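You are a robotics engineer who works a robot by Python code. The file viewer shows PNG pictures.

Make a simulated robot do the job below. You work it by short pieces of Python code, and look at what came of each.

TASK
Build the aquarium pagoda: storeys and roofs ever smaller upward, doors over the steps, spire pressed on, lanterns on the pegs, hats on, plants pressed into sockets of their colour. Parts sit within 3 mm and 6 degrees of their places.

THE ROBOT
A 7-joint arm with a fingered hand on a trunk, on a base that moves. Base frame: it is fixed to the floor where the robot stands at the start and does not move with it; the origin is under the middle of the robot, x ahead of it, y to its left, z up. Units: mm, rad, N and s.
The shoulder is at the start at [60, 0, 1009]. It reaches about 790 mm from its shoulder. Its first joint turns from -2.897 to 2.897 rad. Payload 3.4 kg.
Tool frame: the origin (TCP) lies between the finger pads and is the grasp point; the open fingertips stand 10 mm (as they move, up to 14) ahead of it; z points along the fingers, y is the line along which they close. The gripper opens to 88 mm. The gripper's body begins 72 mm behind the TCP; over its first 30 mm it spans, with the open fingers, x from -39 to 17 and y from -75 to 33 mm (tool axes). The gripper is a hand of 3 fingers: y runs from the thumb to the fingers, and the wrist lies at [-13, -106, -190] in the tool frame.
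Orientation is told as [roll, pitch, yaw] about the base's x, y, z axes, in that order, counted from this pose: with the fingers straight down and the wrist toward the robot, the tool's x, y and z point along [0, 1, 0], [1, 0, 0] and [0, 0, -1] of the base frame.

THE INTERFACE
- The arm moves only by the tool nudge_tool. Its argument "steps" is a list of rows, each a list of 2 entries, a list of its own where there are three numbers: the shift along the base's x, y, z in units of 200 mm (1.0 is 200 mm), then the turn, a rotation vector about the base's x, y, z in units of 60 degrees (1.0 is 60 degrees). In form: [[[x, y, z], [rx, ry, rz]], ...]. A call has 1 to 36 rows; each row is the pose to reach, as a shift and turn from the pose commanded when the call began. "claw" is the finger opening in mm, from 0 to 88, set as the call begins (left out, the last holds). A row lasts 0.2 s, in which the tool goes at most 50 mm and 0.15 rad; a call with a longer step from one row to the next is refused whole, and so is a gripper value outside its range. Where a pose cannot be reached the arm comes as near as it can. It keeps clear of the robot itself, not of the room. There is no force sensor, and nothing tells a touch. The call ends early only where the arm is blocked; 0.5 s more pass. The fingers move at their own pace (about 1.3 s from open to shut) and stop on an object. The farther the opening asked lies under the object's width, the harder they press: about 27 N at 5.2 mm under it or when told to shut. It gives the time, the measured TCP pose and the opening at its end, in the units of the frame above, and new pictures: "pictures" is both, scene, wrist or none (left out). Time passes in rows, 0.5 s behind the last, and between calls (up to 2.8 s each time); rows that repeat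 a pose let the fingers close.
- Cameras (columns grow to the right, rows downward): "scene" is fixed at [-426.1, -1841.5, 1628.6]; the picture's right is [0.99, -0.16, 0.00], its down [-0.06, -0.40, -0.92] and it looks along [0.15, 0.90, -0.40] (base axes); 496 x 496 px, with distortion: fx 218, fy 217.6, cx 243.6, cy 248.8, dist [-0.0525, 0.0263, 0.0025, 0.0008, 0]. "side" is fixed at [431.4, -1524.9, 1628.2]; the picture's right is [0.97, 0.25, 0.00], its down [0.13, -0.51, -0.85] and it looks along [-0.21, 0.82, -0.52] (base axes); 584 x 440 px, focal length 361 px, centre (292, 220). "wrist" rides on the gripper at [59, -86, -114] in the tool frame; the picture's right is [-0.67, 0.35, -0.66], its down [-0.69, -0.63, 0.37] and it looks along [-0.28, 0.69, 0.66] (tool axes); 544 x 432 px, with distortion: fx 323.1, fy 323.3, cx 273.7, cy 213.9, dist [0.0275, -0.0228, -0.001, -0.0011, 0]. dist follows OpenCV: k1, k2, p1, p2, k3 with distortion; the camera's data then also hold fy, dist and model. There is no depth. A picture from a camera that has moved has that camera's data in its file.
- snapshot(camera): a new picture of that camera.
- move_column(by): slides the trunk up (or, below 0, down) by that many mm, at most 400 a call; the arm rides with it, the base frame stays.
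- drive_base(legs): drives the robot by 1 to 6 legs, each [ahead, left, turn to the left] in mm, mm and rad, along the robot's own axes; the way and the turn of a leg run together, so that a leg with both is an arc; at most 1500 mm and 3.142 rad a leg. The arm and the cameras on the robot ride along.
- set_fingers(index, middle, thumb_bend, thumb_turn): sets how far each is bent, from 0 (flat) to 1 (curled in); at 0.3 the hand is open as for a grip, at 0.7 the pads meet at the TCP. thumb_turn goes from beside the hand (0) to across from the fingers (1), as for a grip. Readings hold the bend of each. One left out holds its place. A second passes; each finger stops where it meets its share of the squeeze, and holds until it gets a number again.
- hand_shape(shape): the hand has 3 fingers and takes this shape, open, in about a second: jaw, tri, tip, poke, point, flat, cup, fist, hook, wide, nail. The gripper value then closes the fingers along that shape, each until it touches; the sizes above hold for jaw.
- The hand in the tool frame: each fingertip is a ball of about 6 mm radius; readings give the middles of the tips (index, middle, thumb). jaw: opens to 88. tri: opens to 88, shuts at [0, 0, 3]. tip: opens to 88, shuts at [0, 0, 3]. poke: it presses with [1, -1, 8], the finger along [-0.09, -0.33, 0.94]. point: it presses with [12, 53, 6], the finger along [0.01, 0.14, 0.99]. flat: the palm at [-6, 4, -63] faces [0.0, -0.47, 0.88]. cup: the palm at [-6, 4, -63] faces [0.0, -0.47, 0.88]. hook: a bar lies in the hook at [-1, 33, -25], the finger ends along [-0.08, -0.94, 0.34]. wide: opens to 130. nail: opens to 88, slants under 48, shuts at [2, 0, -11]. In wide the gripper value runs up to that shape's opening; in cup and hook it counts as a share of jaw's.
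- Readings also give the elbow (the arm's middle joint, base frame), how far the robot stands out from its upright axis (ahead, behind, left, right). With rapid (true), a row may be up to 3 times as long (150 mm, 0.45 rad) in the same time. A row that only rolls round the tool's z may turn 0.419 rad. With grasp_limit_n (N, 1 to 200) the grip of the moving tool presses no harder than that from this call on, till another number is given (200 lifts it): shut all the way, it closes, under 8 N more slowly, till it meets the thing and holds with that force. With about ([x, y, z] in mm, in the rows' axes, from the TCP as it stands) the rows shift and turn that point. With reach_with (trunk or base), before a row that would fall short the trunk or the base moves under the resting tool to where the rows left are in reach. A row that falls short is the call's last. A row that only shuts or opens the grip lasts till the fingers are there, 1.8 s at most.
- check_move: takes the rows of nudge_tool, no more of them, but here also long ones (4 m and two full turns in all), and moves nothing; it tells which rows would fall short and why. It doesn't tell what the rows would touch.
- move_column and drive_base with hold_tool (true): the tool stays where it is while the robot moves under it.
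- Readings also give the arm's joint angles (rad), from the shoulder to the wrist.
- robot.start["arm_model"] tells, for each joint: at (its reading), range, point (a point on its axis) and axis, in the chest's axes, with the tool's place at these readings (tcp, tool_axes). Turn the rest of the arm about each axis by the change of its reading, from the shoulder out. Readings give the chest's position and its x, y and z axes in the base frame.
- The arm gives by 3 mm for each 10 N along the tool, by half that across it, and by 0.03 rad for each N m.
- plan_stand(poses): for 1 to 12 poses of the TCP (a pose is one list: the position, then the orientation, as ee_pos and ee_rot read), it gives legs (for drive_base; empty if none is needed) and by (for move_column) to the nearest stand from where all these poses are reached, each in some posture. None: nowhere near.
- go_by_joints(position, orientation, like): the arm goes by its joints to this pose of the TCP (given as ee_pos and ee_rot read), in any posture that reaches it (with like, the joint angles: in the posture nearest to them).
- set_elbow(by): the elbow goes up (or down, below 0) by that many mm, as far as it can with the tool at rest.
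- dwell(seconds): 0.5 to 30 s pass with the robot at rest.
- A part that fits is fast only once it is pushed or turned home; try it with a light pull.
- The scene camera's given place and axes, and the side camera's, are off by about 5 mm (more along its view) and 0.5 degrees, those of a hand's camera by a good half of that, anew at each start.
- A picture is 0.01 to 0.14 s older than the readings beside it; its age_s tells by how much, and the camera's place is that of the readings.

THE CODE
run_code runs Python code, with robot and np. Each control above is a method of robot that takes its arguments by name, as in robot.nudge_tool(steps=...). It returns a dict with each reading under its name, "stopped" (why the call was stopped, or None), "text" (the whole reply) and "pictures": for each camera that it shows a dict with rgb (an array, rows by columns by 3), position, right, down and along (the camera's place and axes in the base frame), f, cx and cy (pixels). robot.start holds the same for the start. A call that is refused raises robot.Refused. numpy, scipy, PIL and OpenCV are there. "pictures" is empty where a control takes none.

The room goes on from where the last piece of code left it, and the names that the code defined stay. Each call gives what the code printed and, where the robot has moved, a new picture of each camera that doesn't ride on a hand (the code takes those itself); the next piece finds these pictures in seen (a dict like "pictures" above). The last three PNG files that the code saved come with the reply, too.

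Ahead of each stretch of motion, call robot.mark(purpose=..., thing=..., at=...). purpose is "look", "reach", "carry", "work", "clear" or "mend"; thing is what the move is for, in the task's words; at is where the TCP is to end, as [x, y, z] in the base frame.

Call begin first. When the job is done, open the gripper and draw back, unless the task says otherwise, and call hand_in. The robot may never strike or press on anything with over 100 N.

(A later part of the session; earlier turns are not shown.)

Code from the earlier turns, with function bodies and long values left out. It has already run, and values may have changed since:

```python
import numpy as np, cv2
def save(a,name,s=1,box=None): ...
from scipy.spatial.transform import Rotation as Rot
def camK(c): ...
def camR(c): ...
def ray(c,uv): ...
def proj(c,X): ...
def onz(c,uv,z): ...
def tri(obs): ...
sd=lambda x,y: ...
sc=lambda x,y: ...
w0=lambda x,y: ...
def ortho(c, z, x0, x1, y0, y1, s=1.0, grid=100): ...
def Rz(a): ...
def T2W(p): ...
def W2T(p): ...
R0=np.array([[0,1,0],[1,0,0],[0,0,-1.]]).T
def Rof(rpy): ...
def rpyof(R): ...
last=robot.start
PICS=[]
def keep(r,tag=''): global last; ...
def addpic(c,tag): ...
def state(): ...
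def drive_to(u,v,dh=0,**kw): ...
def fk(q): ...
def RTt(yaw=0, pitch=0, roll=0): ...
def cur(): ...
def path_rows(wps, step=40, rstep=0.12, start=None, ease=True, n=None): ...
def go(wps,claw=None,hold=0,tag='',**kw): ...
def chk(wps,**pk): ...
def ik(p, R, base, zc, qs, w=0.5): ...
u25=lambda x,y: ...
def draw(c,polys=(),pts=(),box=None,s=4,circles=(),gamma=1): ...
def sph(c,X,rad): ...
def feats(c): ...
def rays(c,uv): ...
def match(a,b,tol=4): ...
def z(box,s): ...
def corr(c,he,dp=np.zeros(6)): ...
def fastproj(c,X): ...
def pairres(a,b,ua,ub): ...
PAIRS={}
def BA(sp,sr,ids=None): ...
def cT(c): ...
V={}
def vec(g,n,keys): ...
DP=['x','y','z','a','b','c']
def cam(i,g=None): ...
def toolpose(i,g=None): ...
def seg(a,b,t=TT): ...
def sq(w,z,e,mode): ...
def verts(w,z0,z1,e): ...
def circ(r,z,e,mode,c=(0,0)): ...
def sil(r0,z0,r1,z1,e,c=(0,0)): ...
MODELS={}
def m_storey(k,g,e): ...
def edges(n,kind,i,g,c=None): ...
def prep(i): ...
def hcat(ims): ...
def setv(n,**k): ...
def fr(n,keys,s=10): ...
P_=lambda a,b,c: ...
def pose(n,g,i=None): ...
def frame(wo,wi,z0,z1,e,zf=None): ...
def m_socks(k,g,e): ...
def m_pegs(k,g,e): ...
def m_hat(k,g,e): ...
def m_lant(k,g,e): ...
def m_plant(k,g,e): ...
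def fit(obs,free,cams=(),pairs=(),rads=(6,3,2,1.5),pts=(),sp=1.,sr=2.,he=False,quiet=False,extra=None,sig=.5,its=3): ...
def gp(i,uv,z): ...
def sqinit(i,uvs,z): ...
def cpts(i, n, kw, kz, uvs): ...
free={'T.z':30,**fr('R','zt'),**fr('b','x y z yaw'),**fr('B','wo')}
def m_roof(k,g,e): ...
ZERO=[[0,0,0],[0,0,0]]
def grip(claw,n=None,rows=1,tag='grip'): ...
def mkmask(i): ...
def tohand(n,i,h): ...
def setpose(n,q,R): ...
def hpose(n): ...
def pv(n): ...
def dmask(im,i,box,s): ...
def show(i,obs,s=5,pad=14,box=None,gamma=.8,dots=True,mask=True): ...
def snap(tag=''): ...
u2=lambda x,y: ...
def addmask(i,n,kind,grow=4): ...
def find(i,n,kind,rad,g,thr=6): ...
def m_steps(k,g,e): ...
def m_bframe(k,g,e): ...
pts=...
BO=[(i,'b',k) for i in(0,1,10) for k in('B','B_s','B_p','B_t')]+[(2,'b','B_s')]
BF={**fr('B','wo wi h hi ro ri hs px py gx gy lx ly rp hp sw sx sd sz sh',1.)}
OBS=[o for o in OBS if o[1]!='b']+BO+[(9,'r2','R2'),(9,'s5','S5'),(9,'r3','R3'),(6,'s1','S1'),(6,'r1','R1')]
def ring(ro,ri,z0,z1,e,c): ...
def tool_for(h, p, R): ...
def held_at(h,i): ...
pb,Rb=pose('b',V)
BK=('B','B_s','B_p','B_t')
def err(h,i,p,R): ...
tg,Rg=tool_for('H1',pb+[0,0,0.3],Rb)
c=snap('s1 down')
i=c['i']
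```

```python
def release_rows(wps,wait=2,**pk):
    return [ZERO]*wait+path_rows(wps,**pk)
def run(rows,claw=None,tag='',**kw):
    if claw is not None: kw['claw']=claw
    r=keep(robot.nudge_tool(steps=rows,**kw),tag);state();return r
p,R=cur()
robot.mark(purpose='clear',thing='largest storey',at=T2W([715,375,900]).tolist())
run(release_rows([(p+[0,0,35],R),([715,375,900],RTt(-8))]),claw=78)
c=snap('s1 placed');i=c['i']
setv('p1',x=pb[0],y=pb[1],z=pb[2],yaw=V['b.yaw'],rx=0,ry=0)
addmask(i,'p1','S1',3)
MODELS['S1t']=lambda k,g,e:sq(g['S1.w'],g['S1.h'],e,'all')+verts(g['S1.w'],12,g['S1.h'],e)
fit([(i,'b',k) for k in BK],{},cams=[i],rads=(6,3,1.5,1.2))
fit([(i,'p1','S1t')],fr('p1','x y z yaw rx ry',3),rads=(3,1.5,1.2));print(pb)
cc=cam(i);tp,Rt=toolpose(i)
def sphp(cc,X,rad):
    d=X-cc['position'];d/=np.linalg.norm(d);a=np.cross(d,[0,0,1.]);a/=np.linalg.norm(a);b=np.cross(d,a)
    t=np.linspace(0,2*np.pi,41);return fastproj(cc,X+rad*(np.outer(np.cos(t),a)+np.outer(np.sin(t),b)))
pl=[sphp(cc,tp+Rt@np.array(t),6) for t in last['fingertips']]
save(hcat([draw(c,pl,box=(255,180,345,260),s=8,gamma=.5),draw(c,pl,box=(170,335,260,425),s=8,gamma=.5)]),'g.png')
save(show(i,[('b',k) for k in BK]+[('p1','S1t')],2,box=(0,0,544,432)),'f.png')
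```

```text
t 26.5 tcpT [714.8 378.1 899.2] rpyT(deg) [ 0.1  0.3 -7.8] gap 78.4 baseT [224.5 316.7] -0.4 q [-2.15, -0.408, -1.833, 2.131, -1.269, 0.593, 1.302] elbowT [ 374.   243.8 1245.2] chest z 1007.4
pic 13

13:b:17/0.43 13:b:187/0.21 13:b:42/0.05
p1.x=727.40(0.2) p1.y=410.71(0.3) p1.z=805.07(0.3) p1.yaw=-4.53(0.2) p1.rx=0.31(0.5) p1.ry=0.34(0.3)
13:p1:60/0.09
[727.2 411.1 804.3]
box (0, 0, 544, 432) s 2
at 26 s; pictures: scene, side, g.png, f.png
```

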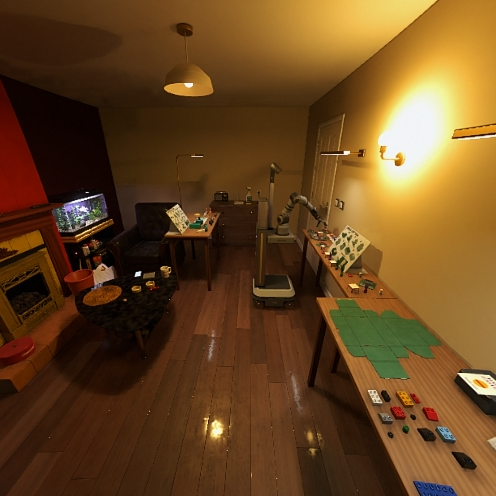

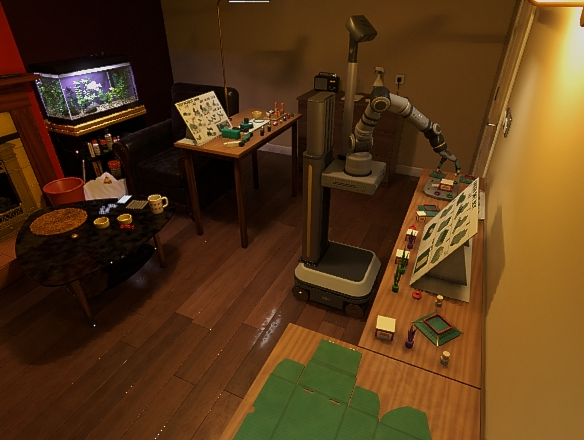

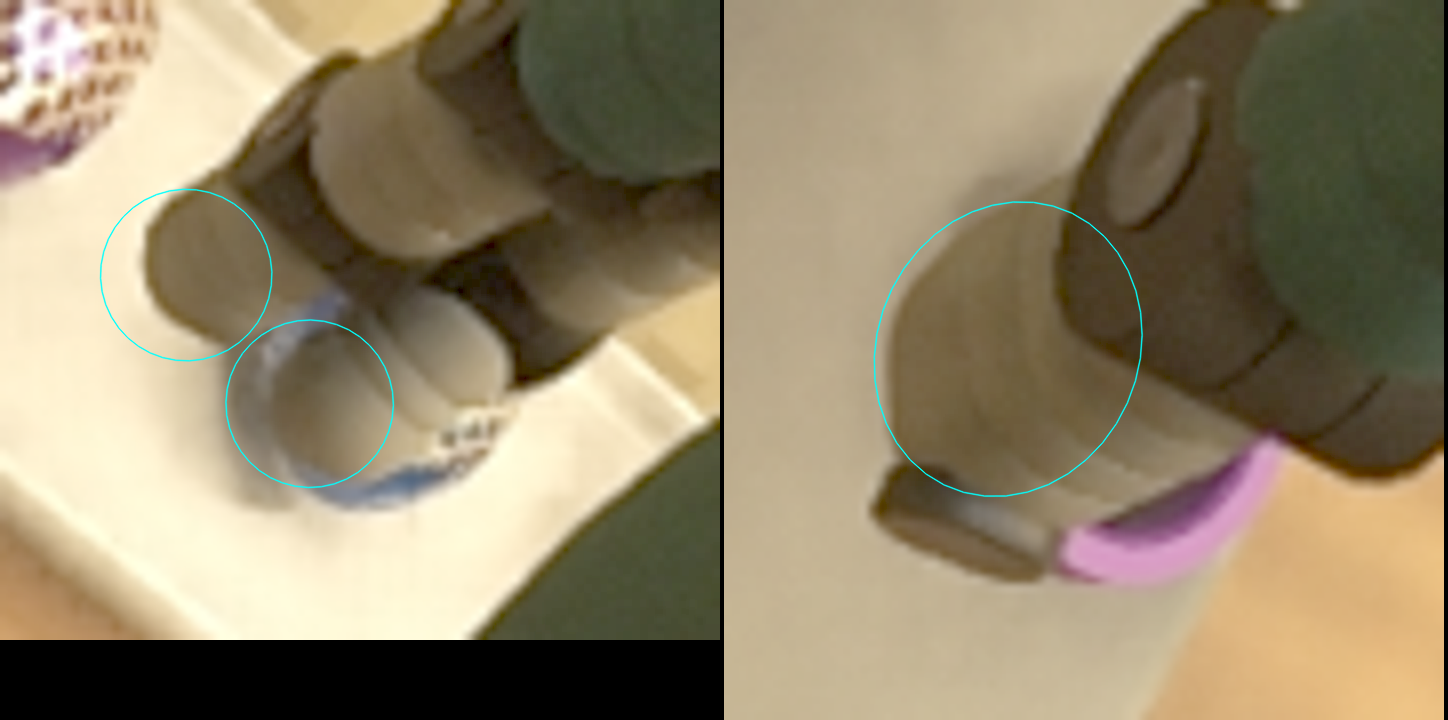

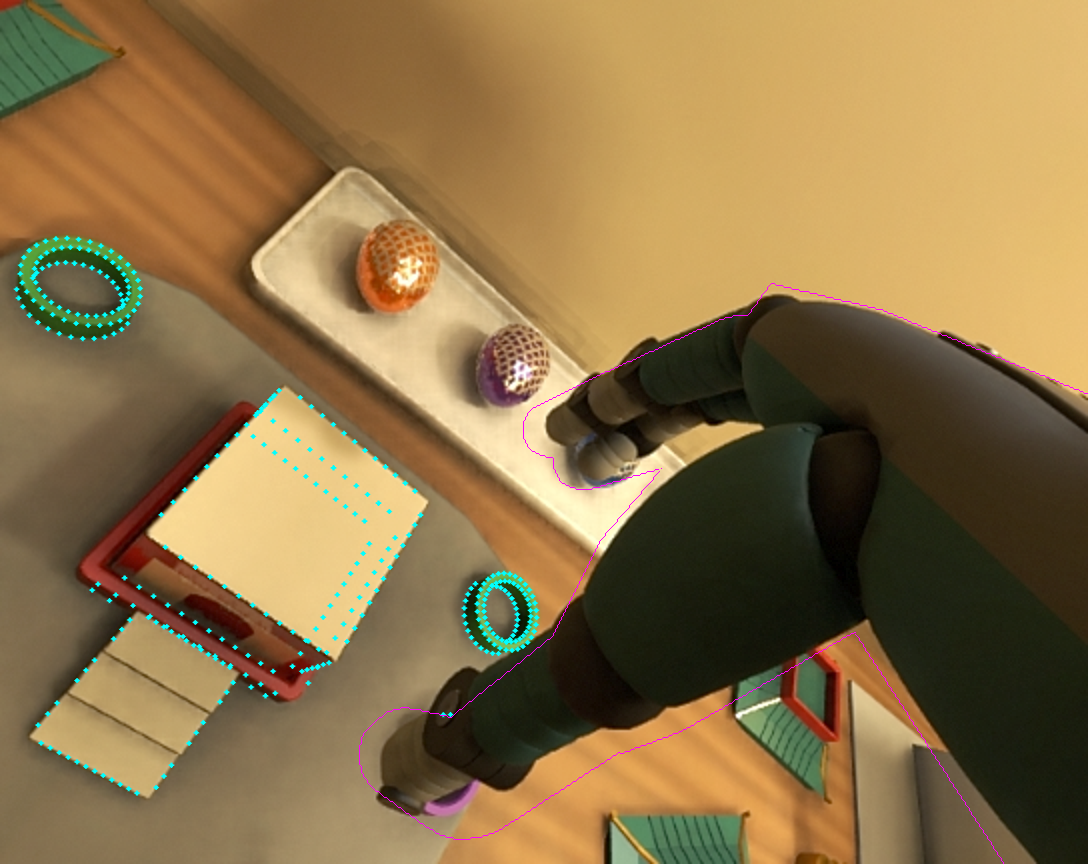

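```python
def tipview(i,d,box,s=8,gamma=.6,rad=(6,6,6.8)):
    g=dict(V)
    for k,x in zip('xyz',d): g['he.'+k]+=x
    cc=cam(i,g);tp,Rt=toolpose(i,g)
    pl=[sphp(cc,tp+Rt@np.array(t),r) for t,r in zip(PICS[i]['read']['fingertips'],rad)]
    return draw(PICS[i],pl,box=box,s=s,gamma=gamma)
d=[.3,2.5,5.9]
a=hcat([tipview(3,d,(265,180,335,245)),tipview(4,d,(175,360,245,425)),tipview(5,d,(175,360,245,425))])
b=hcat([tipview(13,d,(265,190,335,255)),tipview(13,d,(180,345,250,410)),tipview(11,d,(190,315,260,380))])
save(np.vstack([a,b]),'g.png')
```

```text
at 26 s; pictures: g.png
```

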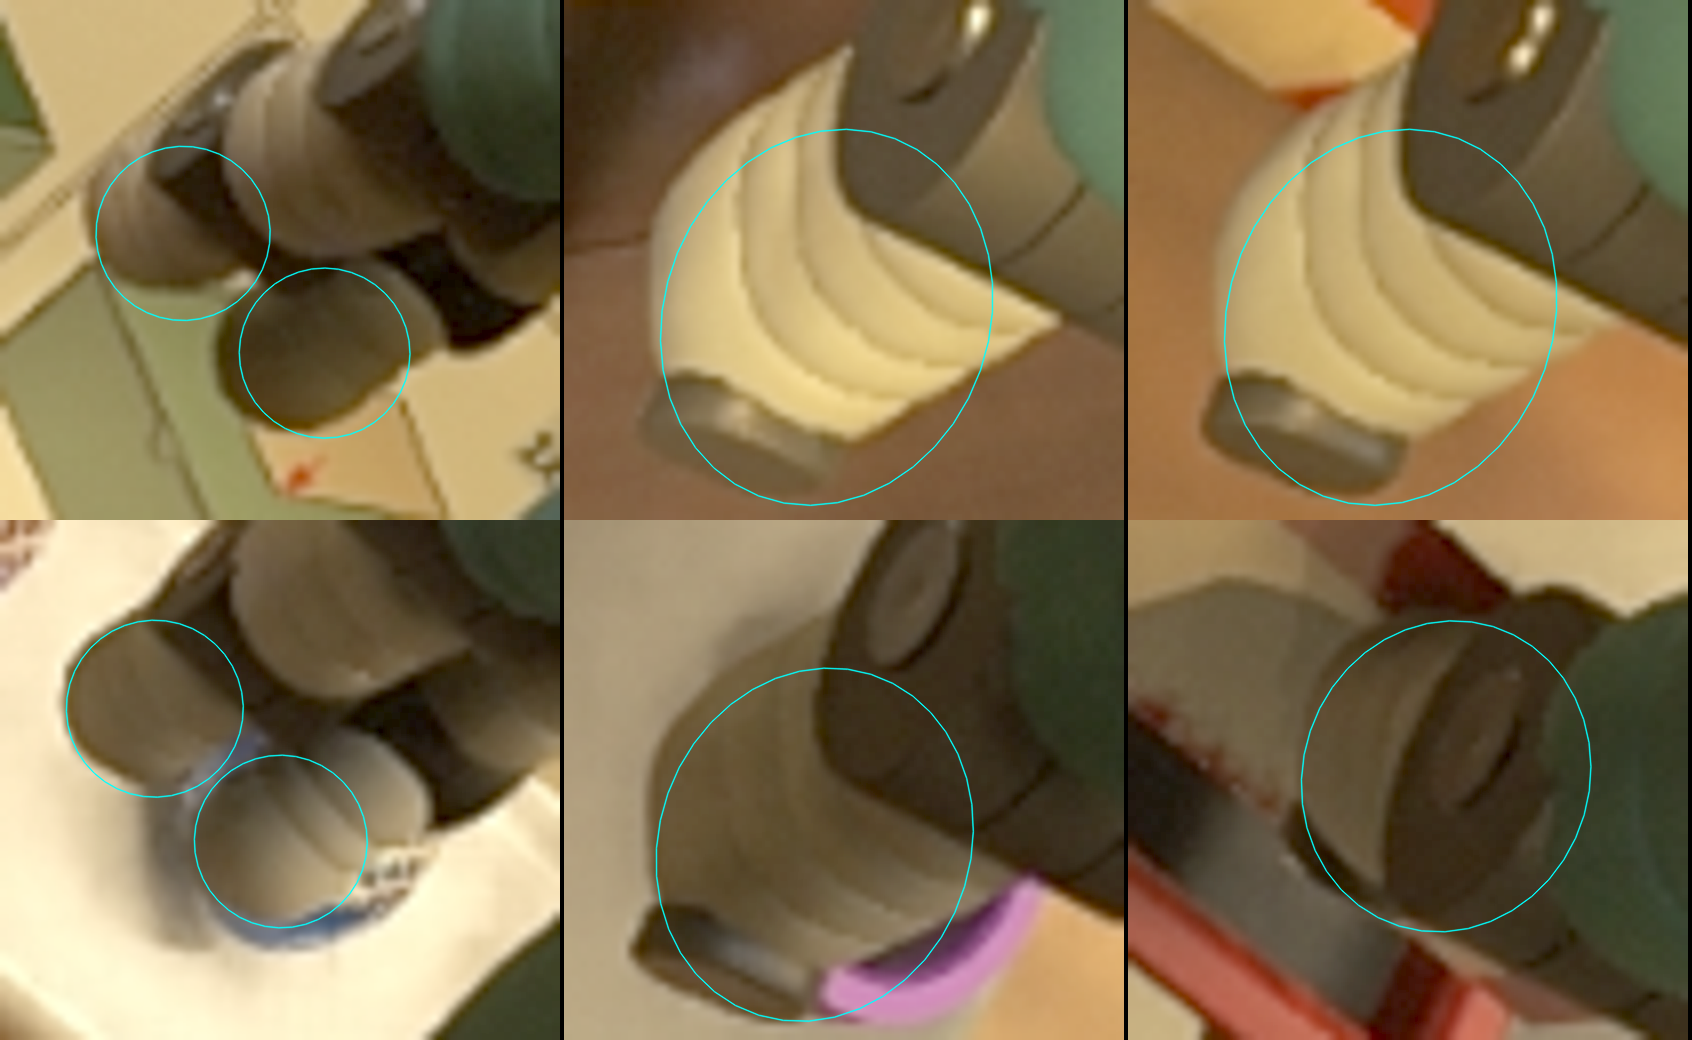

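```python
HEX=lambda g:[(g['he.z']-4.5)/.5,(g['he.y']-4.3)/.7]
for k in list(V):
    if k in('T.z','b.z','p1.z'): V[k]-=4
V['he.z']=4.
OBS+=[(i,'b',k) for i in(11,13) for k in BK]
CAMS=[0,1,2,3,4,5,6,9,10,11,13]
fit(OBS,free,cams=CAMS,pairs=list(PAIRS),rads=(1.2,1.2),he=True,extra=HEX)
fit([(13,'p1','S1t')],fr('p1','x y z yaw rx ry',3),rads=(3,1.5,1.2))
robot.mark(purpose='reach',thing='largest roof',at=T2W([V['r1.x'],V['r1.y'],V['T.z']+24]).tolist())
go([([675,130,945],RTt(-25))])
c=snap('to r1')
drive_to(230,-335);state()
c=snap('r1 far');save(c['rgb'],'w.png',2)
```

```text
T.z=782.14(0.8) R.zt=24.37(0.4) b.x=727.89(0.9) b.y=410.14(1.4) b.z=800.14(0.7) b.yaw=-4.34(0.1) B.wo=69.06(0.1) r1.x=780.97(1.1) r1.y=-558.84(1.5) r1.yaw=-38.33(0.1) R1.W=101.77(0.3) R1.wo=60.00(0.2) r2.x=681.64(0.8) r2.y=164.58(1.4) r2.yaw=18.53(0.1) R2.W=95.66(0.2) R2.wo=53.94(0.1) r3.x=826.60(0.9) r3.y=96.17(1.4) r3.yaw=-7.05(0.2) R3.W=89.84(0.2) R3.wo=48.06(0.2) r4.x=830.52(1.1) r4.y=597.81(1.6) r4.yaw=-1.25(0.2) R4.W=83.88(0.3) R4.wo=42.02(0.2) s1.x=650.11(0.9) s1.y=-526.07(1.4) s1.yaw=-3.68(0.1) S1.w=57.27(0.2) S1.h=36.15(0.2) s3.x=626.86(0.8) s3.y=-271.65(1.4) s3.yaw=5.14(0.3) S3.w=45.82(0.2) S3.h=35.67(0.5) s5.x=649.94(0.8) s5.y=64.08(1.4) s5.yaw=26.50(0.3) S5.w=33.77(0.1) S5.h=35.76(0.4) R.t=5.02(0.4) R.zb=16.82(0.4) R.zf=17.06(0.4) R.th=3.69(0.1) B.wi=59.68(0.2) B.h=7.81(0.1) B.hi=7.06(0.3) B.ro=14.74(0.0) B.ri=11.48(0.0) B.hs=8.33(0.1) B.px=-25.94(0.1) B.py=88.79(0.1) B.gx=32.05(0.1) B.gy=88.84(0.1) B.lx=-76.29(0.2) B.ly=52.16(0.1) B.rp=3.55(0.0) B.hp=11.36(0.2) B.sw=31.74(0.1) B.sx=-35.12(0.1) B.sd=11.19(0.0) B.sz=7.63(0.2) B.sh=2.61(0.2) he.x=-1.13(1.3) he.y=3.90(0.6) he.z=4.23(0.5) he.a=-8.41(1.1) he.b=0.29(0.8) he.c=1.20(1.2)
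1:r2:161/0.10 2:r2:168/0.10 1:r3:99/0.12 2:r3:177/0.13 4:r1:171/0.14 5:r1:93/0.18 0:r4:175/0.24 1:r4:191/0.16 2:s5:79/0.12 3:s3:83/0.08 3:s1:49/0.14 4:s1:83/0.18 5:s1:67/0.13 0:b:40/0.19 0:b:162/0.16 0:b:106/0.17 0:b:42/0.07 1:b:76/0.08 1:b:366/0.13 1:b:118/0.37 1:b:42/0.08 10:b:75/0.09 10:b:108/0.21 10:b:49/0.30 10:b:34/0.06 2:b:92/0.15 9:r2:165/0.18 9:s5:67/0.17 9:r3:92/0.11 6:s1:49/0.19 6:r1:87/0.29 11:b:50/0.25 11:b:182/0.25 11:b:29/0.08 13:b:17/0.13 13:b:187/0.21 13:b:42/0.05
p1.x=728.38(0.2) p1.y=409.73(0.3) p1.z=800.32(0.3) p1.yaw=-4.50(0.2) p1.rx=0.32(0.5) p1.ry=0.41(0.3)
13:p1:60/0.10
t 29.1 tcpT [675.9 126.9 947. ] rpyT(deg) [  0.1  -0.2 -25. ] gap 78.4 baseT [224.5 316.7] -0.4 q [-1.262, -0.564, -1.518, 2.075, -1.075, 0.627, 0.749] elbowT [ 276.9  176.8 1231.8] chest z 1007.9
["joints allow a turn about the tool's z of: [2.443, -2.443]"]
pic 14
t 32.5 tcpT [ 681.8 -516.3  946.3] rpyT(deg) [  0.4  -0.2 -24.9] gap 78.4 baseT [ 229.1 -326.5] -0.4 q [-1.265, -0.564, -1.522, 2.075, -1.077, 0.625, 0.75] elbowT [ 281.5 -468.2 1230.9] chest z 1007.9
pic 15
at 32 s; pictures: scene, side, w.png
```

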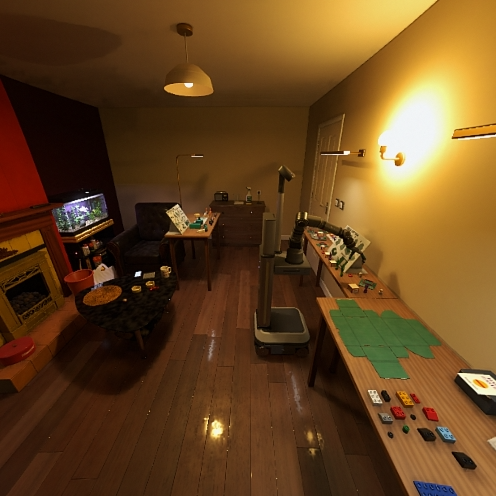

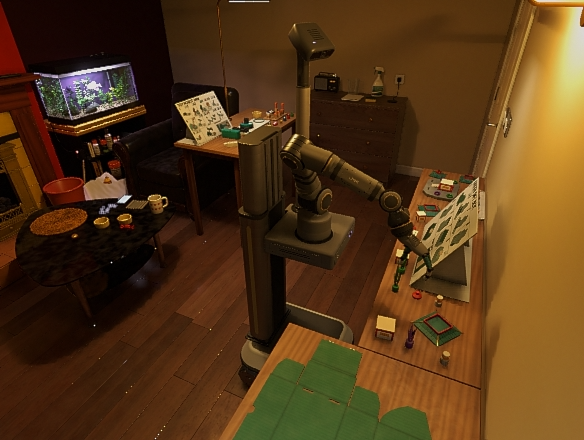

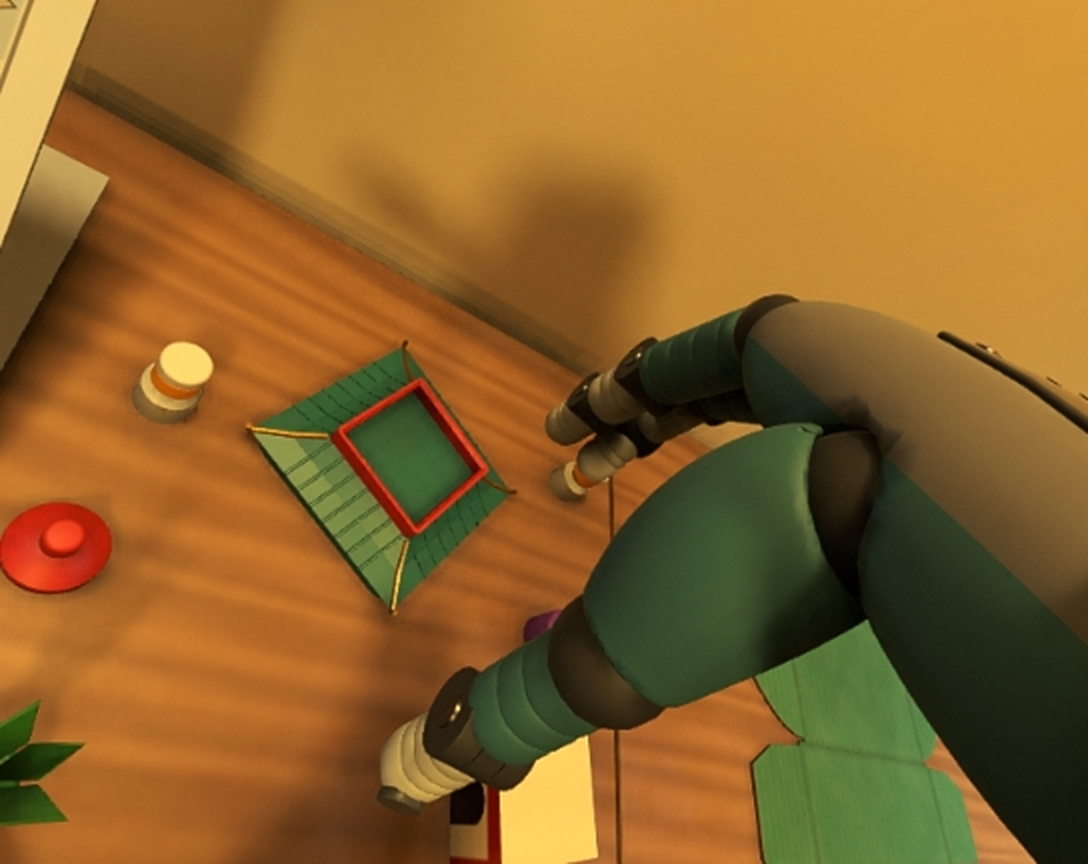

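```python
i=15
fit([(i,'r1','R1')],{},cams=[i],rads=(5,2,1.5))
pr,Rr=pose('r1',V);yaw=V['r1.yaw']
go([(pr+[-35,12,105],RTt(yaw+4)),(pr+[0,0,55],RTt(yaw))],start=toolpose(i),claw=72)
c=snap('r1 hover');i=c['i']
fit([(i,'r1','R1')],{},cams=[i],rads=(5,2,1.5))
tp,Rt=toolpose(i);print(tp-pr,np.degrees(rpyof(Rt)),last['fingertips'])
s=robot.snapshot(camera='side')['pictures']['side']
save(hcat([show(i,[('r1','R1')],3),draw(s,box=(370,220,480,360),s=6,gamma=.6)]),'f.png')
```

```text
15:r1:179/0.16
t 34.8 tcpT [ 782.  -558.9  835.4] rpyT(deg) [ -0.1  -0.2 -38.2] gap 71.8 baseT [ 231.4 -323.5] -0.6 q [-2.056, -0.845, -2.236, 1.658, -1.492, 0.651, 1.246] elbowT [ 412.8 -498.5 1164.1] chest z 1007.2
["joints allow a turn about the tool's z of: [1.571, -1.745]"]
pic 16

16:r1:141/0.41
[ 0.1  0.8 55.6] [ -0.3  -0.2 -38.3] [[5.3, 41.5, 4.3], [-8.9, 41.3, 2.3], [0.6, -43.4, 1.7]]
box (52, 179, 301, 432) s 3
at 35 s; pictures: scene, side, f.png
```

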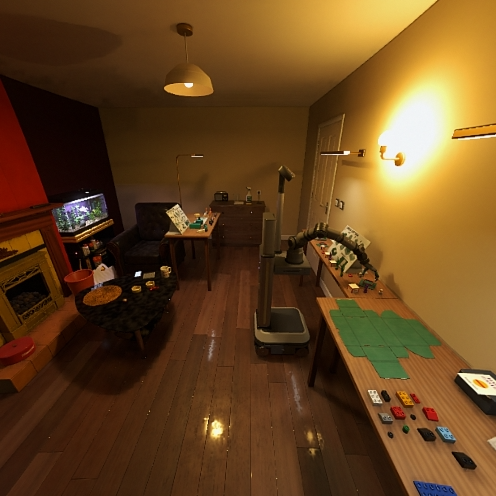

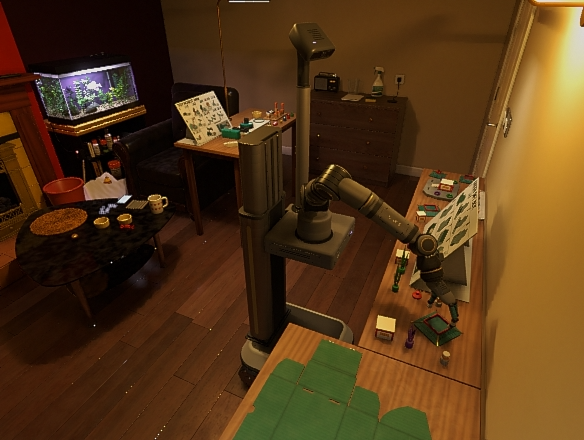

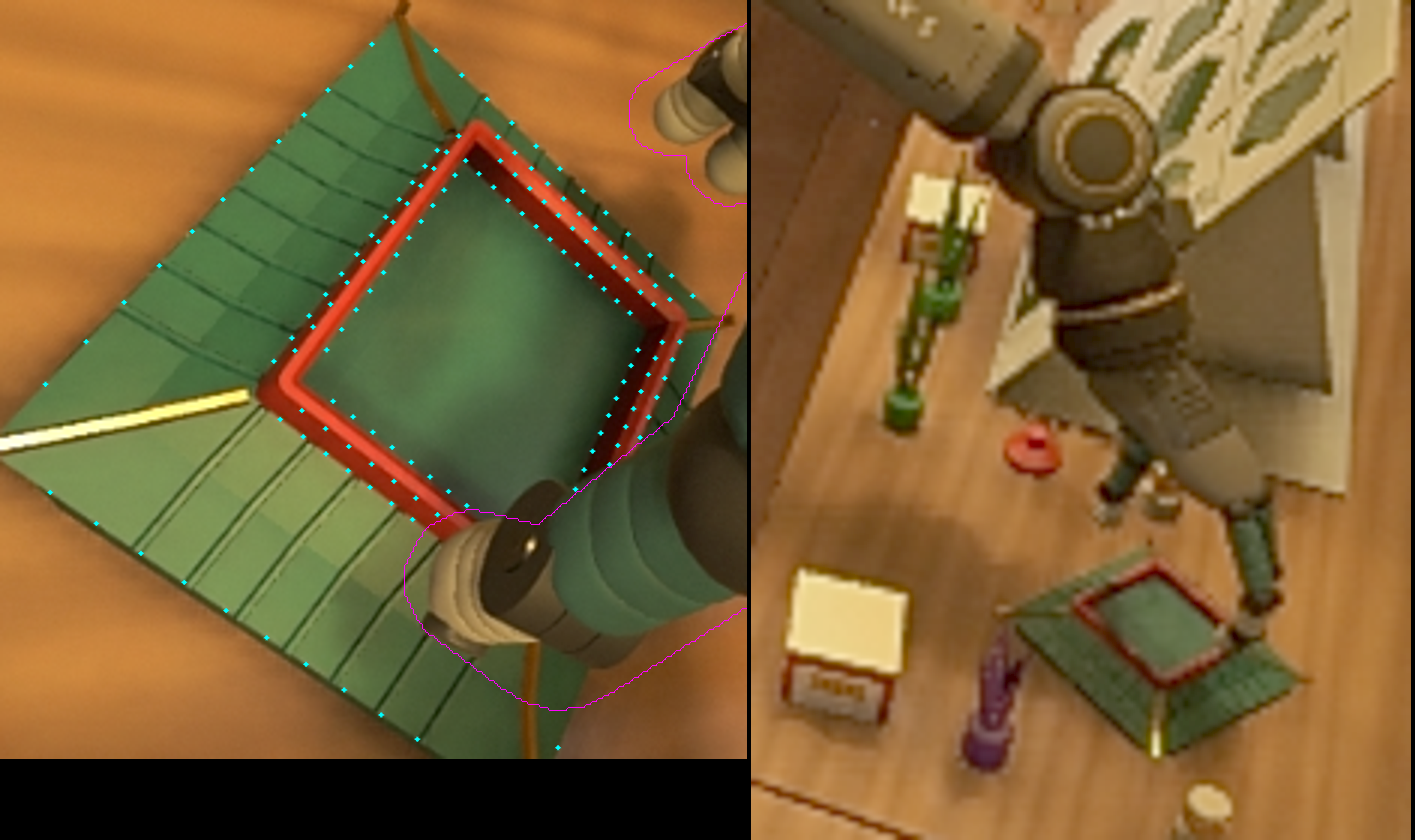

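```python
V['R.th']=3.
RO=[(16,'r1','R1'),(15,'r1','R1'),(6,'r1','R1'),(5,'r1','R1'),(9,'r2','R2'),(14,'r2','R2')]
fit([(14,'r2','R2'),(14,'s5','S5'),(14,'r3','R3')],{},cams=[14],rads=(6,3,1.5))
fit(RO,{**fr('R','zt zb zf th',1.),**fr('R1','W wo',1),**fr('R2','W wo',1),**fr('r1','x y yaw',.5)},cams=[14,15,16],rads=(1.5,1.2,1))
pr,Rr=pose('r1',V);yaw=V['r1.yaw']
tp,Rt=toolpose(16);print(tp-pr)
go([(pr+[0,0,24.5],RTt(yaw))],start=toolpose(16),n=3)
c=snap('r1 around');i=c['i']
fit([(i,'r1','R1')],{},cams=[i],rads=(5,2,1.5))
tp,Rt=toolpose(i);print(tp-pr,np.degrees(rpyof(Rt)),last['fingertips'])
save(show(i,[('r1','R1')],5,box=(130,170,370,420),mask=False,dots=False),'f.png')
```

```text
14:r2:166/0.31 14:s5:46/0.31 14:r3:183/0.27
R.zt=24.66(0.1) R.zb=16.53(0.1) R.zf=16.20(0.1) R.th=3.12(0.0) R1.W=101.82(0.1) R1.wo=59.52(0.1) R2.W=95.68(0.1) R2.wo=53.56(0.1) r1.x=781.09(0.1) r1.y=-558.87(0.1) r1.yaw=-38.28(0.1)
16:r1:122/0.19 15:r1:176/0.21 6:r1:83/0.30 5:r1:91/0.19 9:r2:165/0.14 14:r2:163/0.19
[ 0.1  0.6 55.2]
t 35.8 tcpT [ 780.4 -558.3  807. ] rpyT(deg) [  0.3   0.2 -38.3] gap 71.8 baseT [ 231.4 -323.5] -0.6 q [-2.044, -0.939, -2.222, 1.656, -1.623, 0.661, 1.321] elbowT [ 414.5 -507.7 1145.5] chest z 1007.0
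["joints allow a turn about the tool's z of: [1.571, -1.745]"]
pic 17

17:r1:104/0.59
[ 0.3 -1.  25.2] [  0.2   0.2 -38.3] [[5.3, 41.5, 4.3], [-8.9, 41.3, 2.3], [0.6, -43.4, 1.7]]
box (130, 170, 370, 420) s 5
at 36 s; pictures: scene, side, f.png
```

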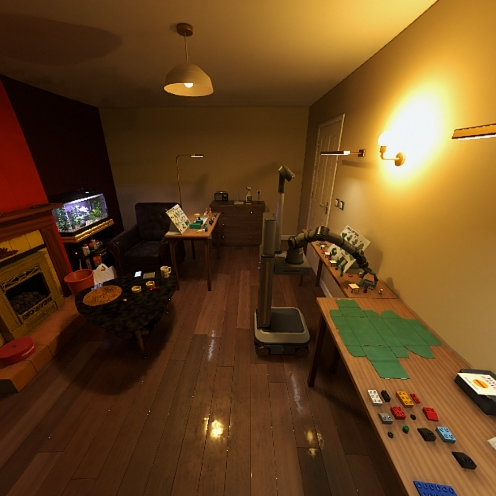

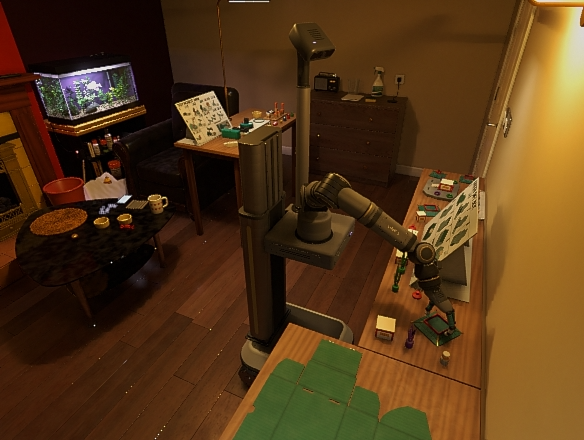

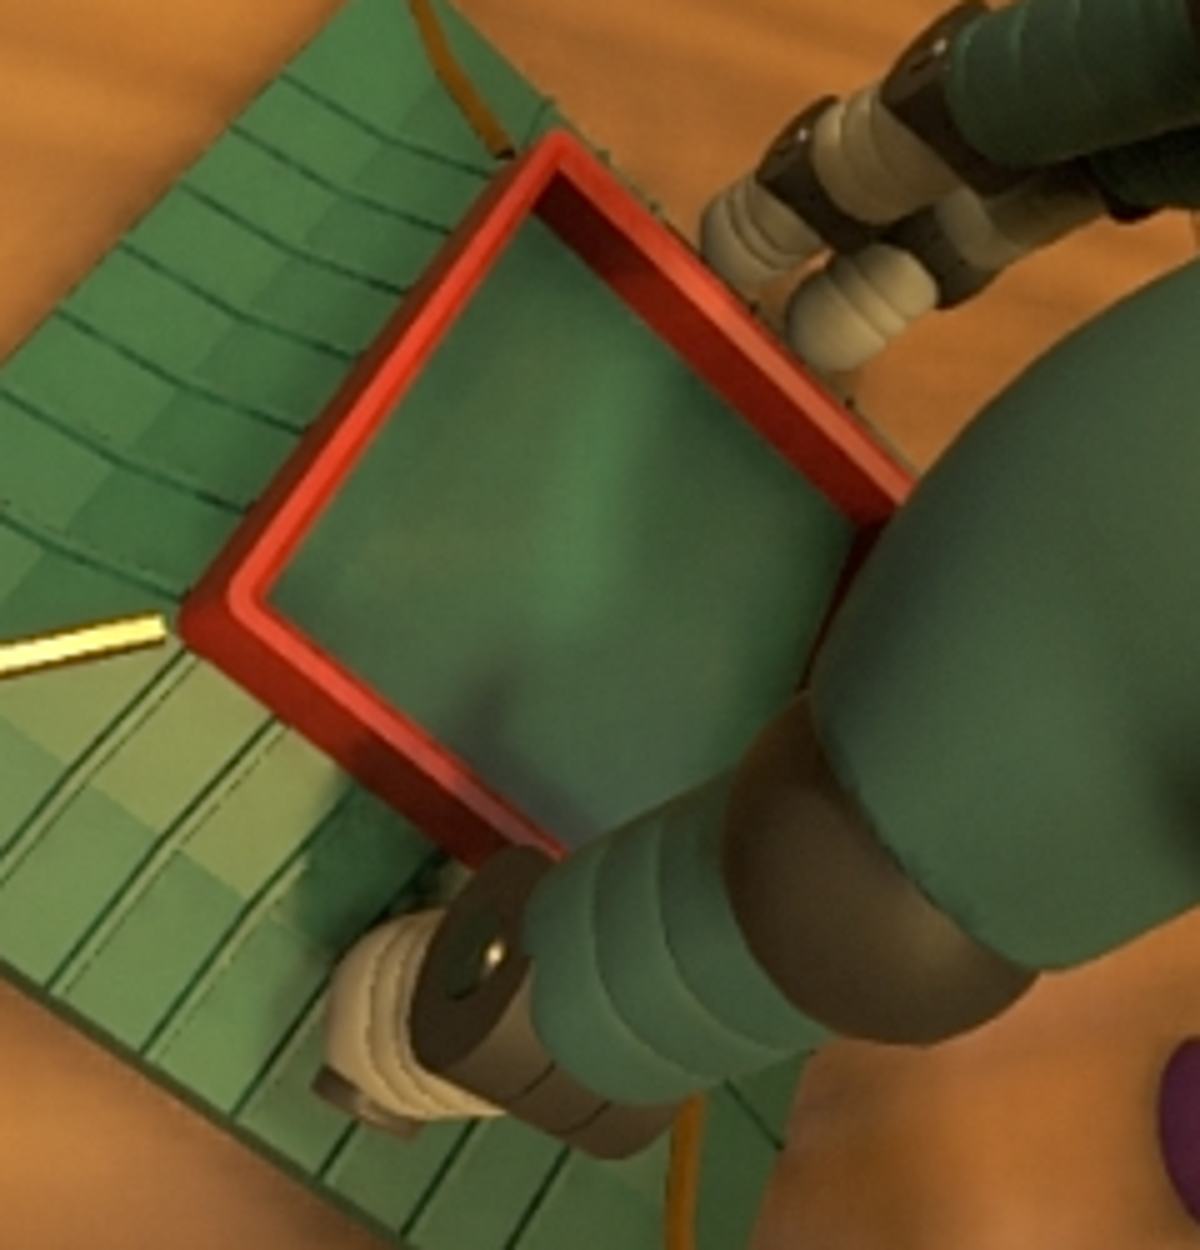

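```python
def dz_rows(dz,n=1): return [[[0,0,dz*(k+1)/n/200],[0,0,0]] for k in range(n)]
r=run(dz_rows(-1.5)*3,claw=0,grasp_limit_n=12);print(r['fingertips'],r['bend'])
c=snap('r1 held');i=c['i']
tohand('r1',17,'H2');V['H2.z']+=1.5
fit([(i,'H2','R1')],fr('H2','x y z rx ry yaw'),rads=(6,3,1.5,1.2))
save(show(i,[('H2','R1')],4,box=(60,150,370,432)),'f.png')
```

```text
t 36.9 tcpT [ 780.7 -559.2  804.9] rpyT(deg) [  0.3   0.2 -38.3] gap 56.9 baseT [ 231.4 -323.5] -0.6 q [-2.046, -0.942, -2.225, 1.658, -1.63, 0.66, 1.326] elbowT [ 414.5 -507.7 1145.5] chest z 1007.0
[[4.3, 34.1, 3.7], [-8.6, 35.1, 3.1], [-0.7, -34.8, 2.1]] [0.44, 0.44, 0.45, 0.99]
pic 18
H2.x=-1.12(0.1) H2.y=0.41(0.1) H2.z=-23.92(0.1) H2.rx=-0.19(0.1) H2.ry=-0.03(0.1) H2.yaw=-0.14(0.1)
18:H2:90/0.17
box (60, 150, 370, 432) s 4
at 37 s; pictures: scene, side, f.png
```

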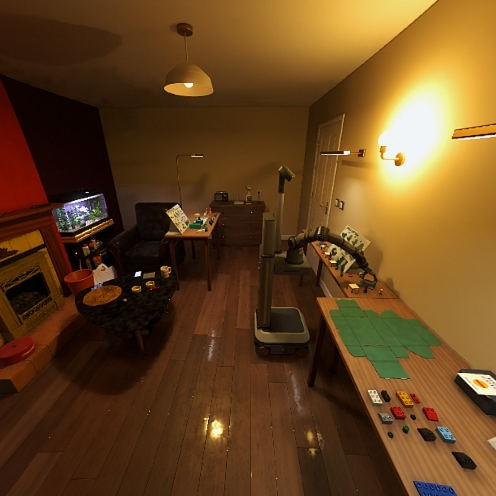

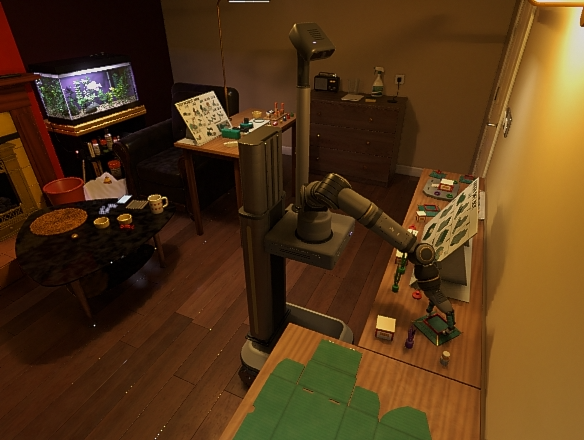

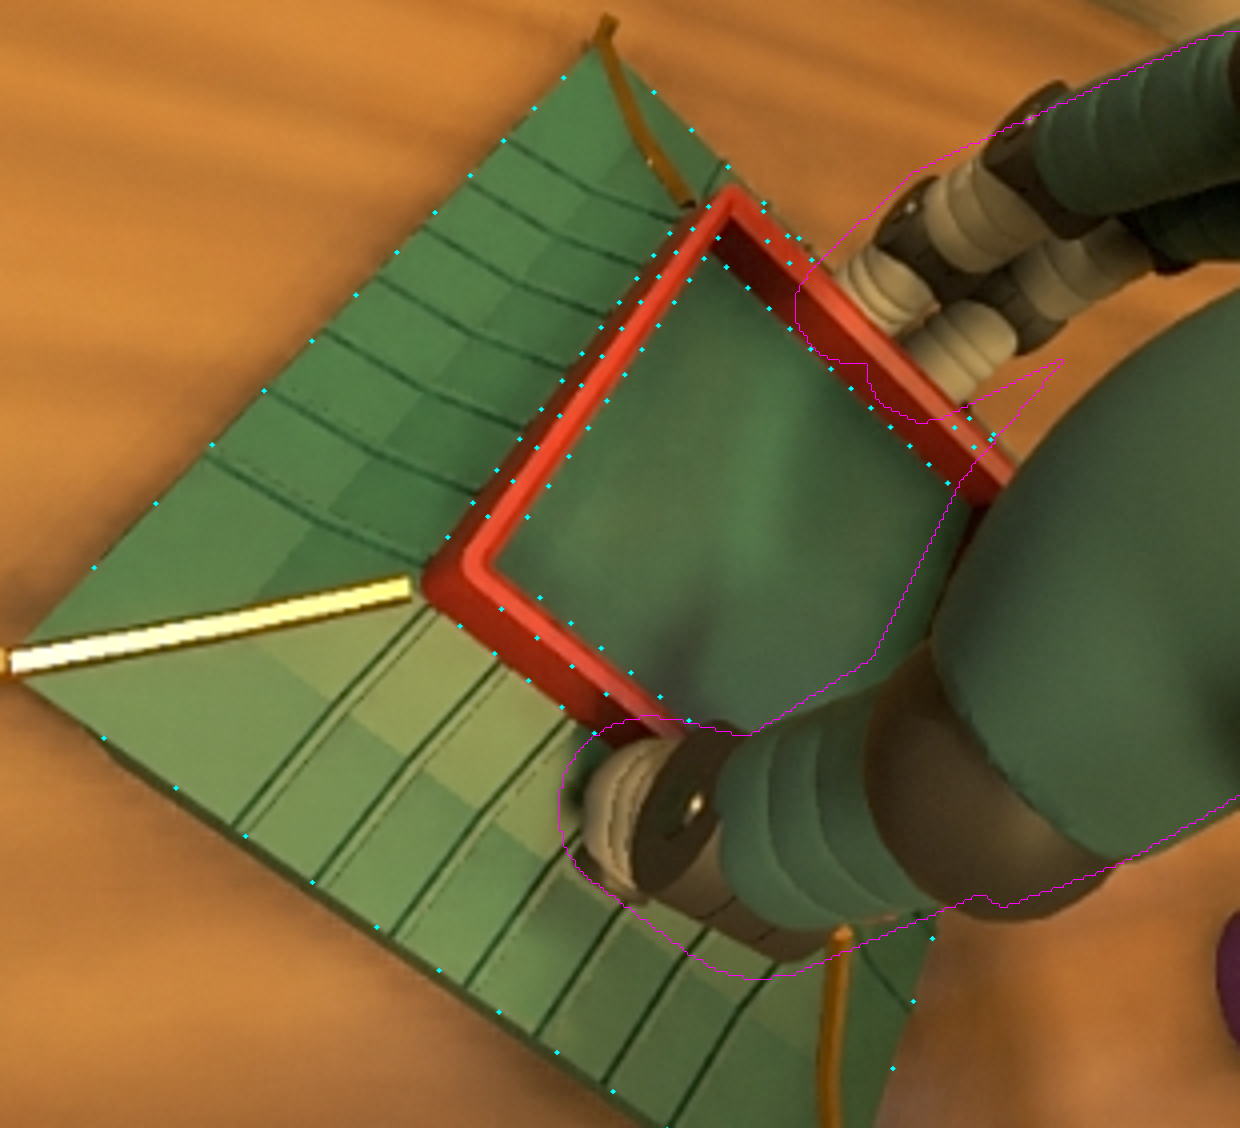

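```python
robot.mark(purpose='carry',thing='largest roof',at=T2W([728,410,860]).tolist())
p,R=cur()
rows=dz_rows(16,2)
w=path_rows([(p+[0,0,60],R),([730,-545,925],RTt(-25)),([670,-510,950],RTt(-8))],start=(p+[0,0,16],R),ease=True)
rows+=[[[a[0],a[1],a[2]+16/200],b] for a,b in w]
run(rows)
c=snap('r1 lifted');i=c['i'];print(last['fingertips'])
fit([(i,'H2','R1')],fr('H2','x y z rx ry yaw'),rads=(6,3,1.5,1.2))
save(show(i,[('H2','R1')],2,box=(0,0,544,432)),'f.png')
```

```text
t 39.8 tcpT [ 670.3 -510.1  951. ] rpyT(deg) [ 0.  -0.1 -8. ] gap 53.6 baseT [ 231.4 -323.5] -0.6 q [-1.211, -0.812, -1.429, 2.063, -1.047, 0.712, 0.351] elbowT [ 255.6 -512.5 1187.3] chest z 1007.0
pic 19
[[4.3, 34.1, 3.7], [-8.8, 34.5, 2.7], [-0.3, -33.5, 2.7]]
H2.x=-1.93(0.1) H2.y=0.45(0.1) H2.z=-22.36(0.2) H2.rx=-1.43(0.2) H2.ry=0.26(0.1) H2.yaw=-0.69(0.1)
19:H2:76/0.14
box (0, 0, 544, 432) s 2
at 40 s; pictures: scene, side, f.png
```

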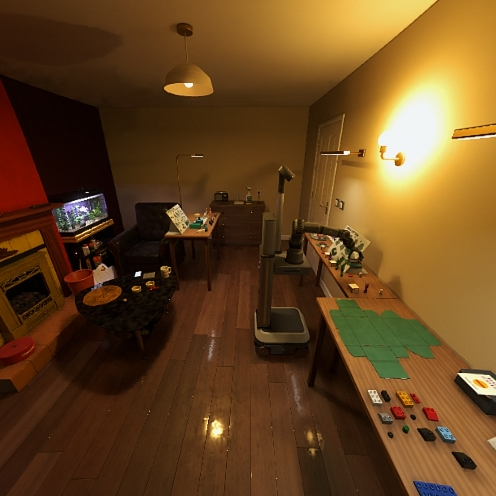

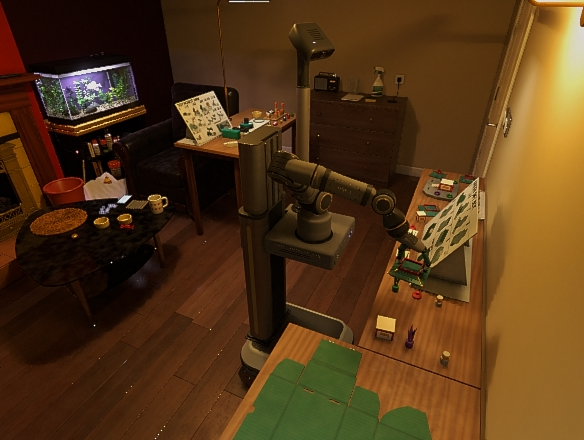

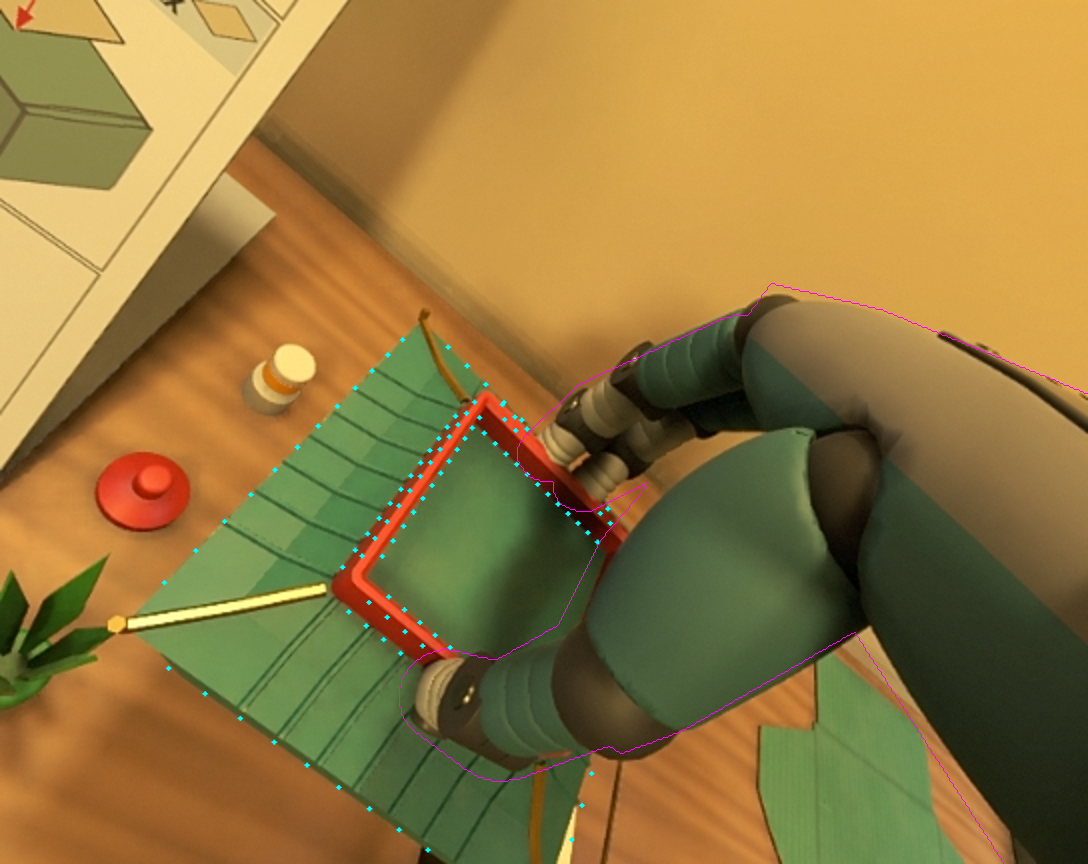

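```python
s=seen['side']
a=hcat([draw(PICS[6],box=(245,105,345,205),s=7,gamma=.6),draw(PICS[19],box=(50,290,200,400),s=6,gamma=.6)])
b=hcat([draw(PICS[10],box=(250,370,360,432),s=7,gamma=.6),draw(s,box=(380,245,440,295),s=10,gamma=.6)])
b=np.pad(b,((0,0),(0,a.shape[1]-b.shape[1]),(0,0)))
save(np.vstack([a,b]),'f.png')
```

```text
at 40 s; pictures: f.png
```

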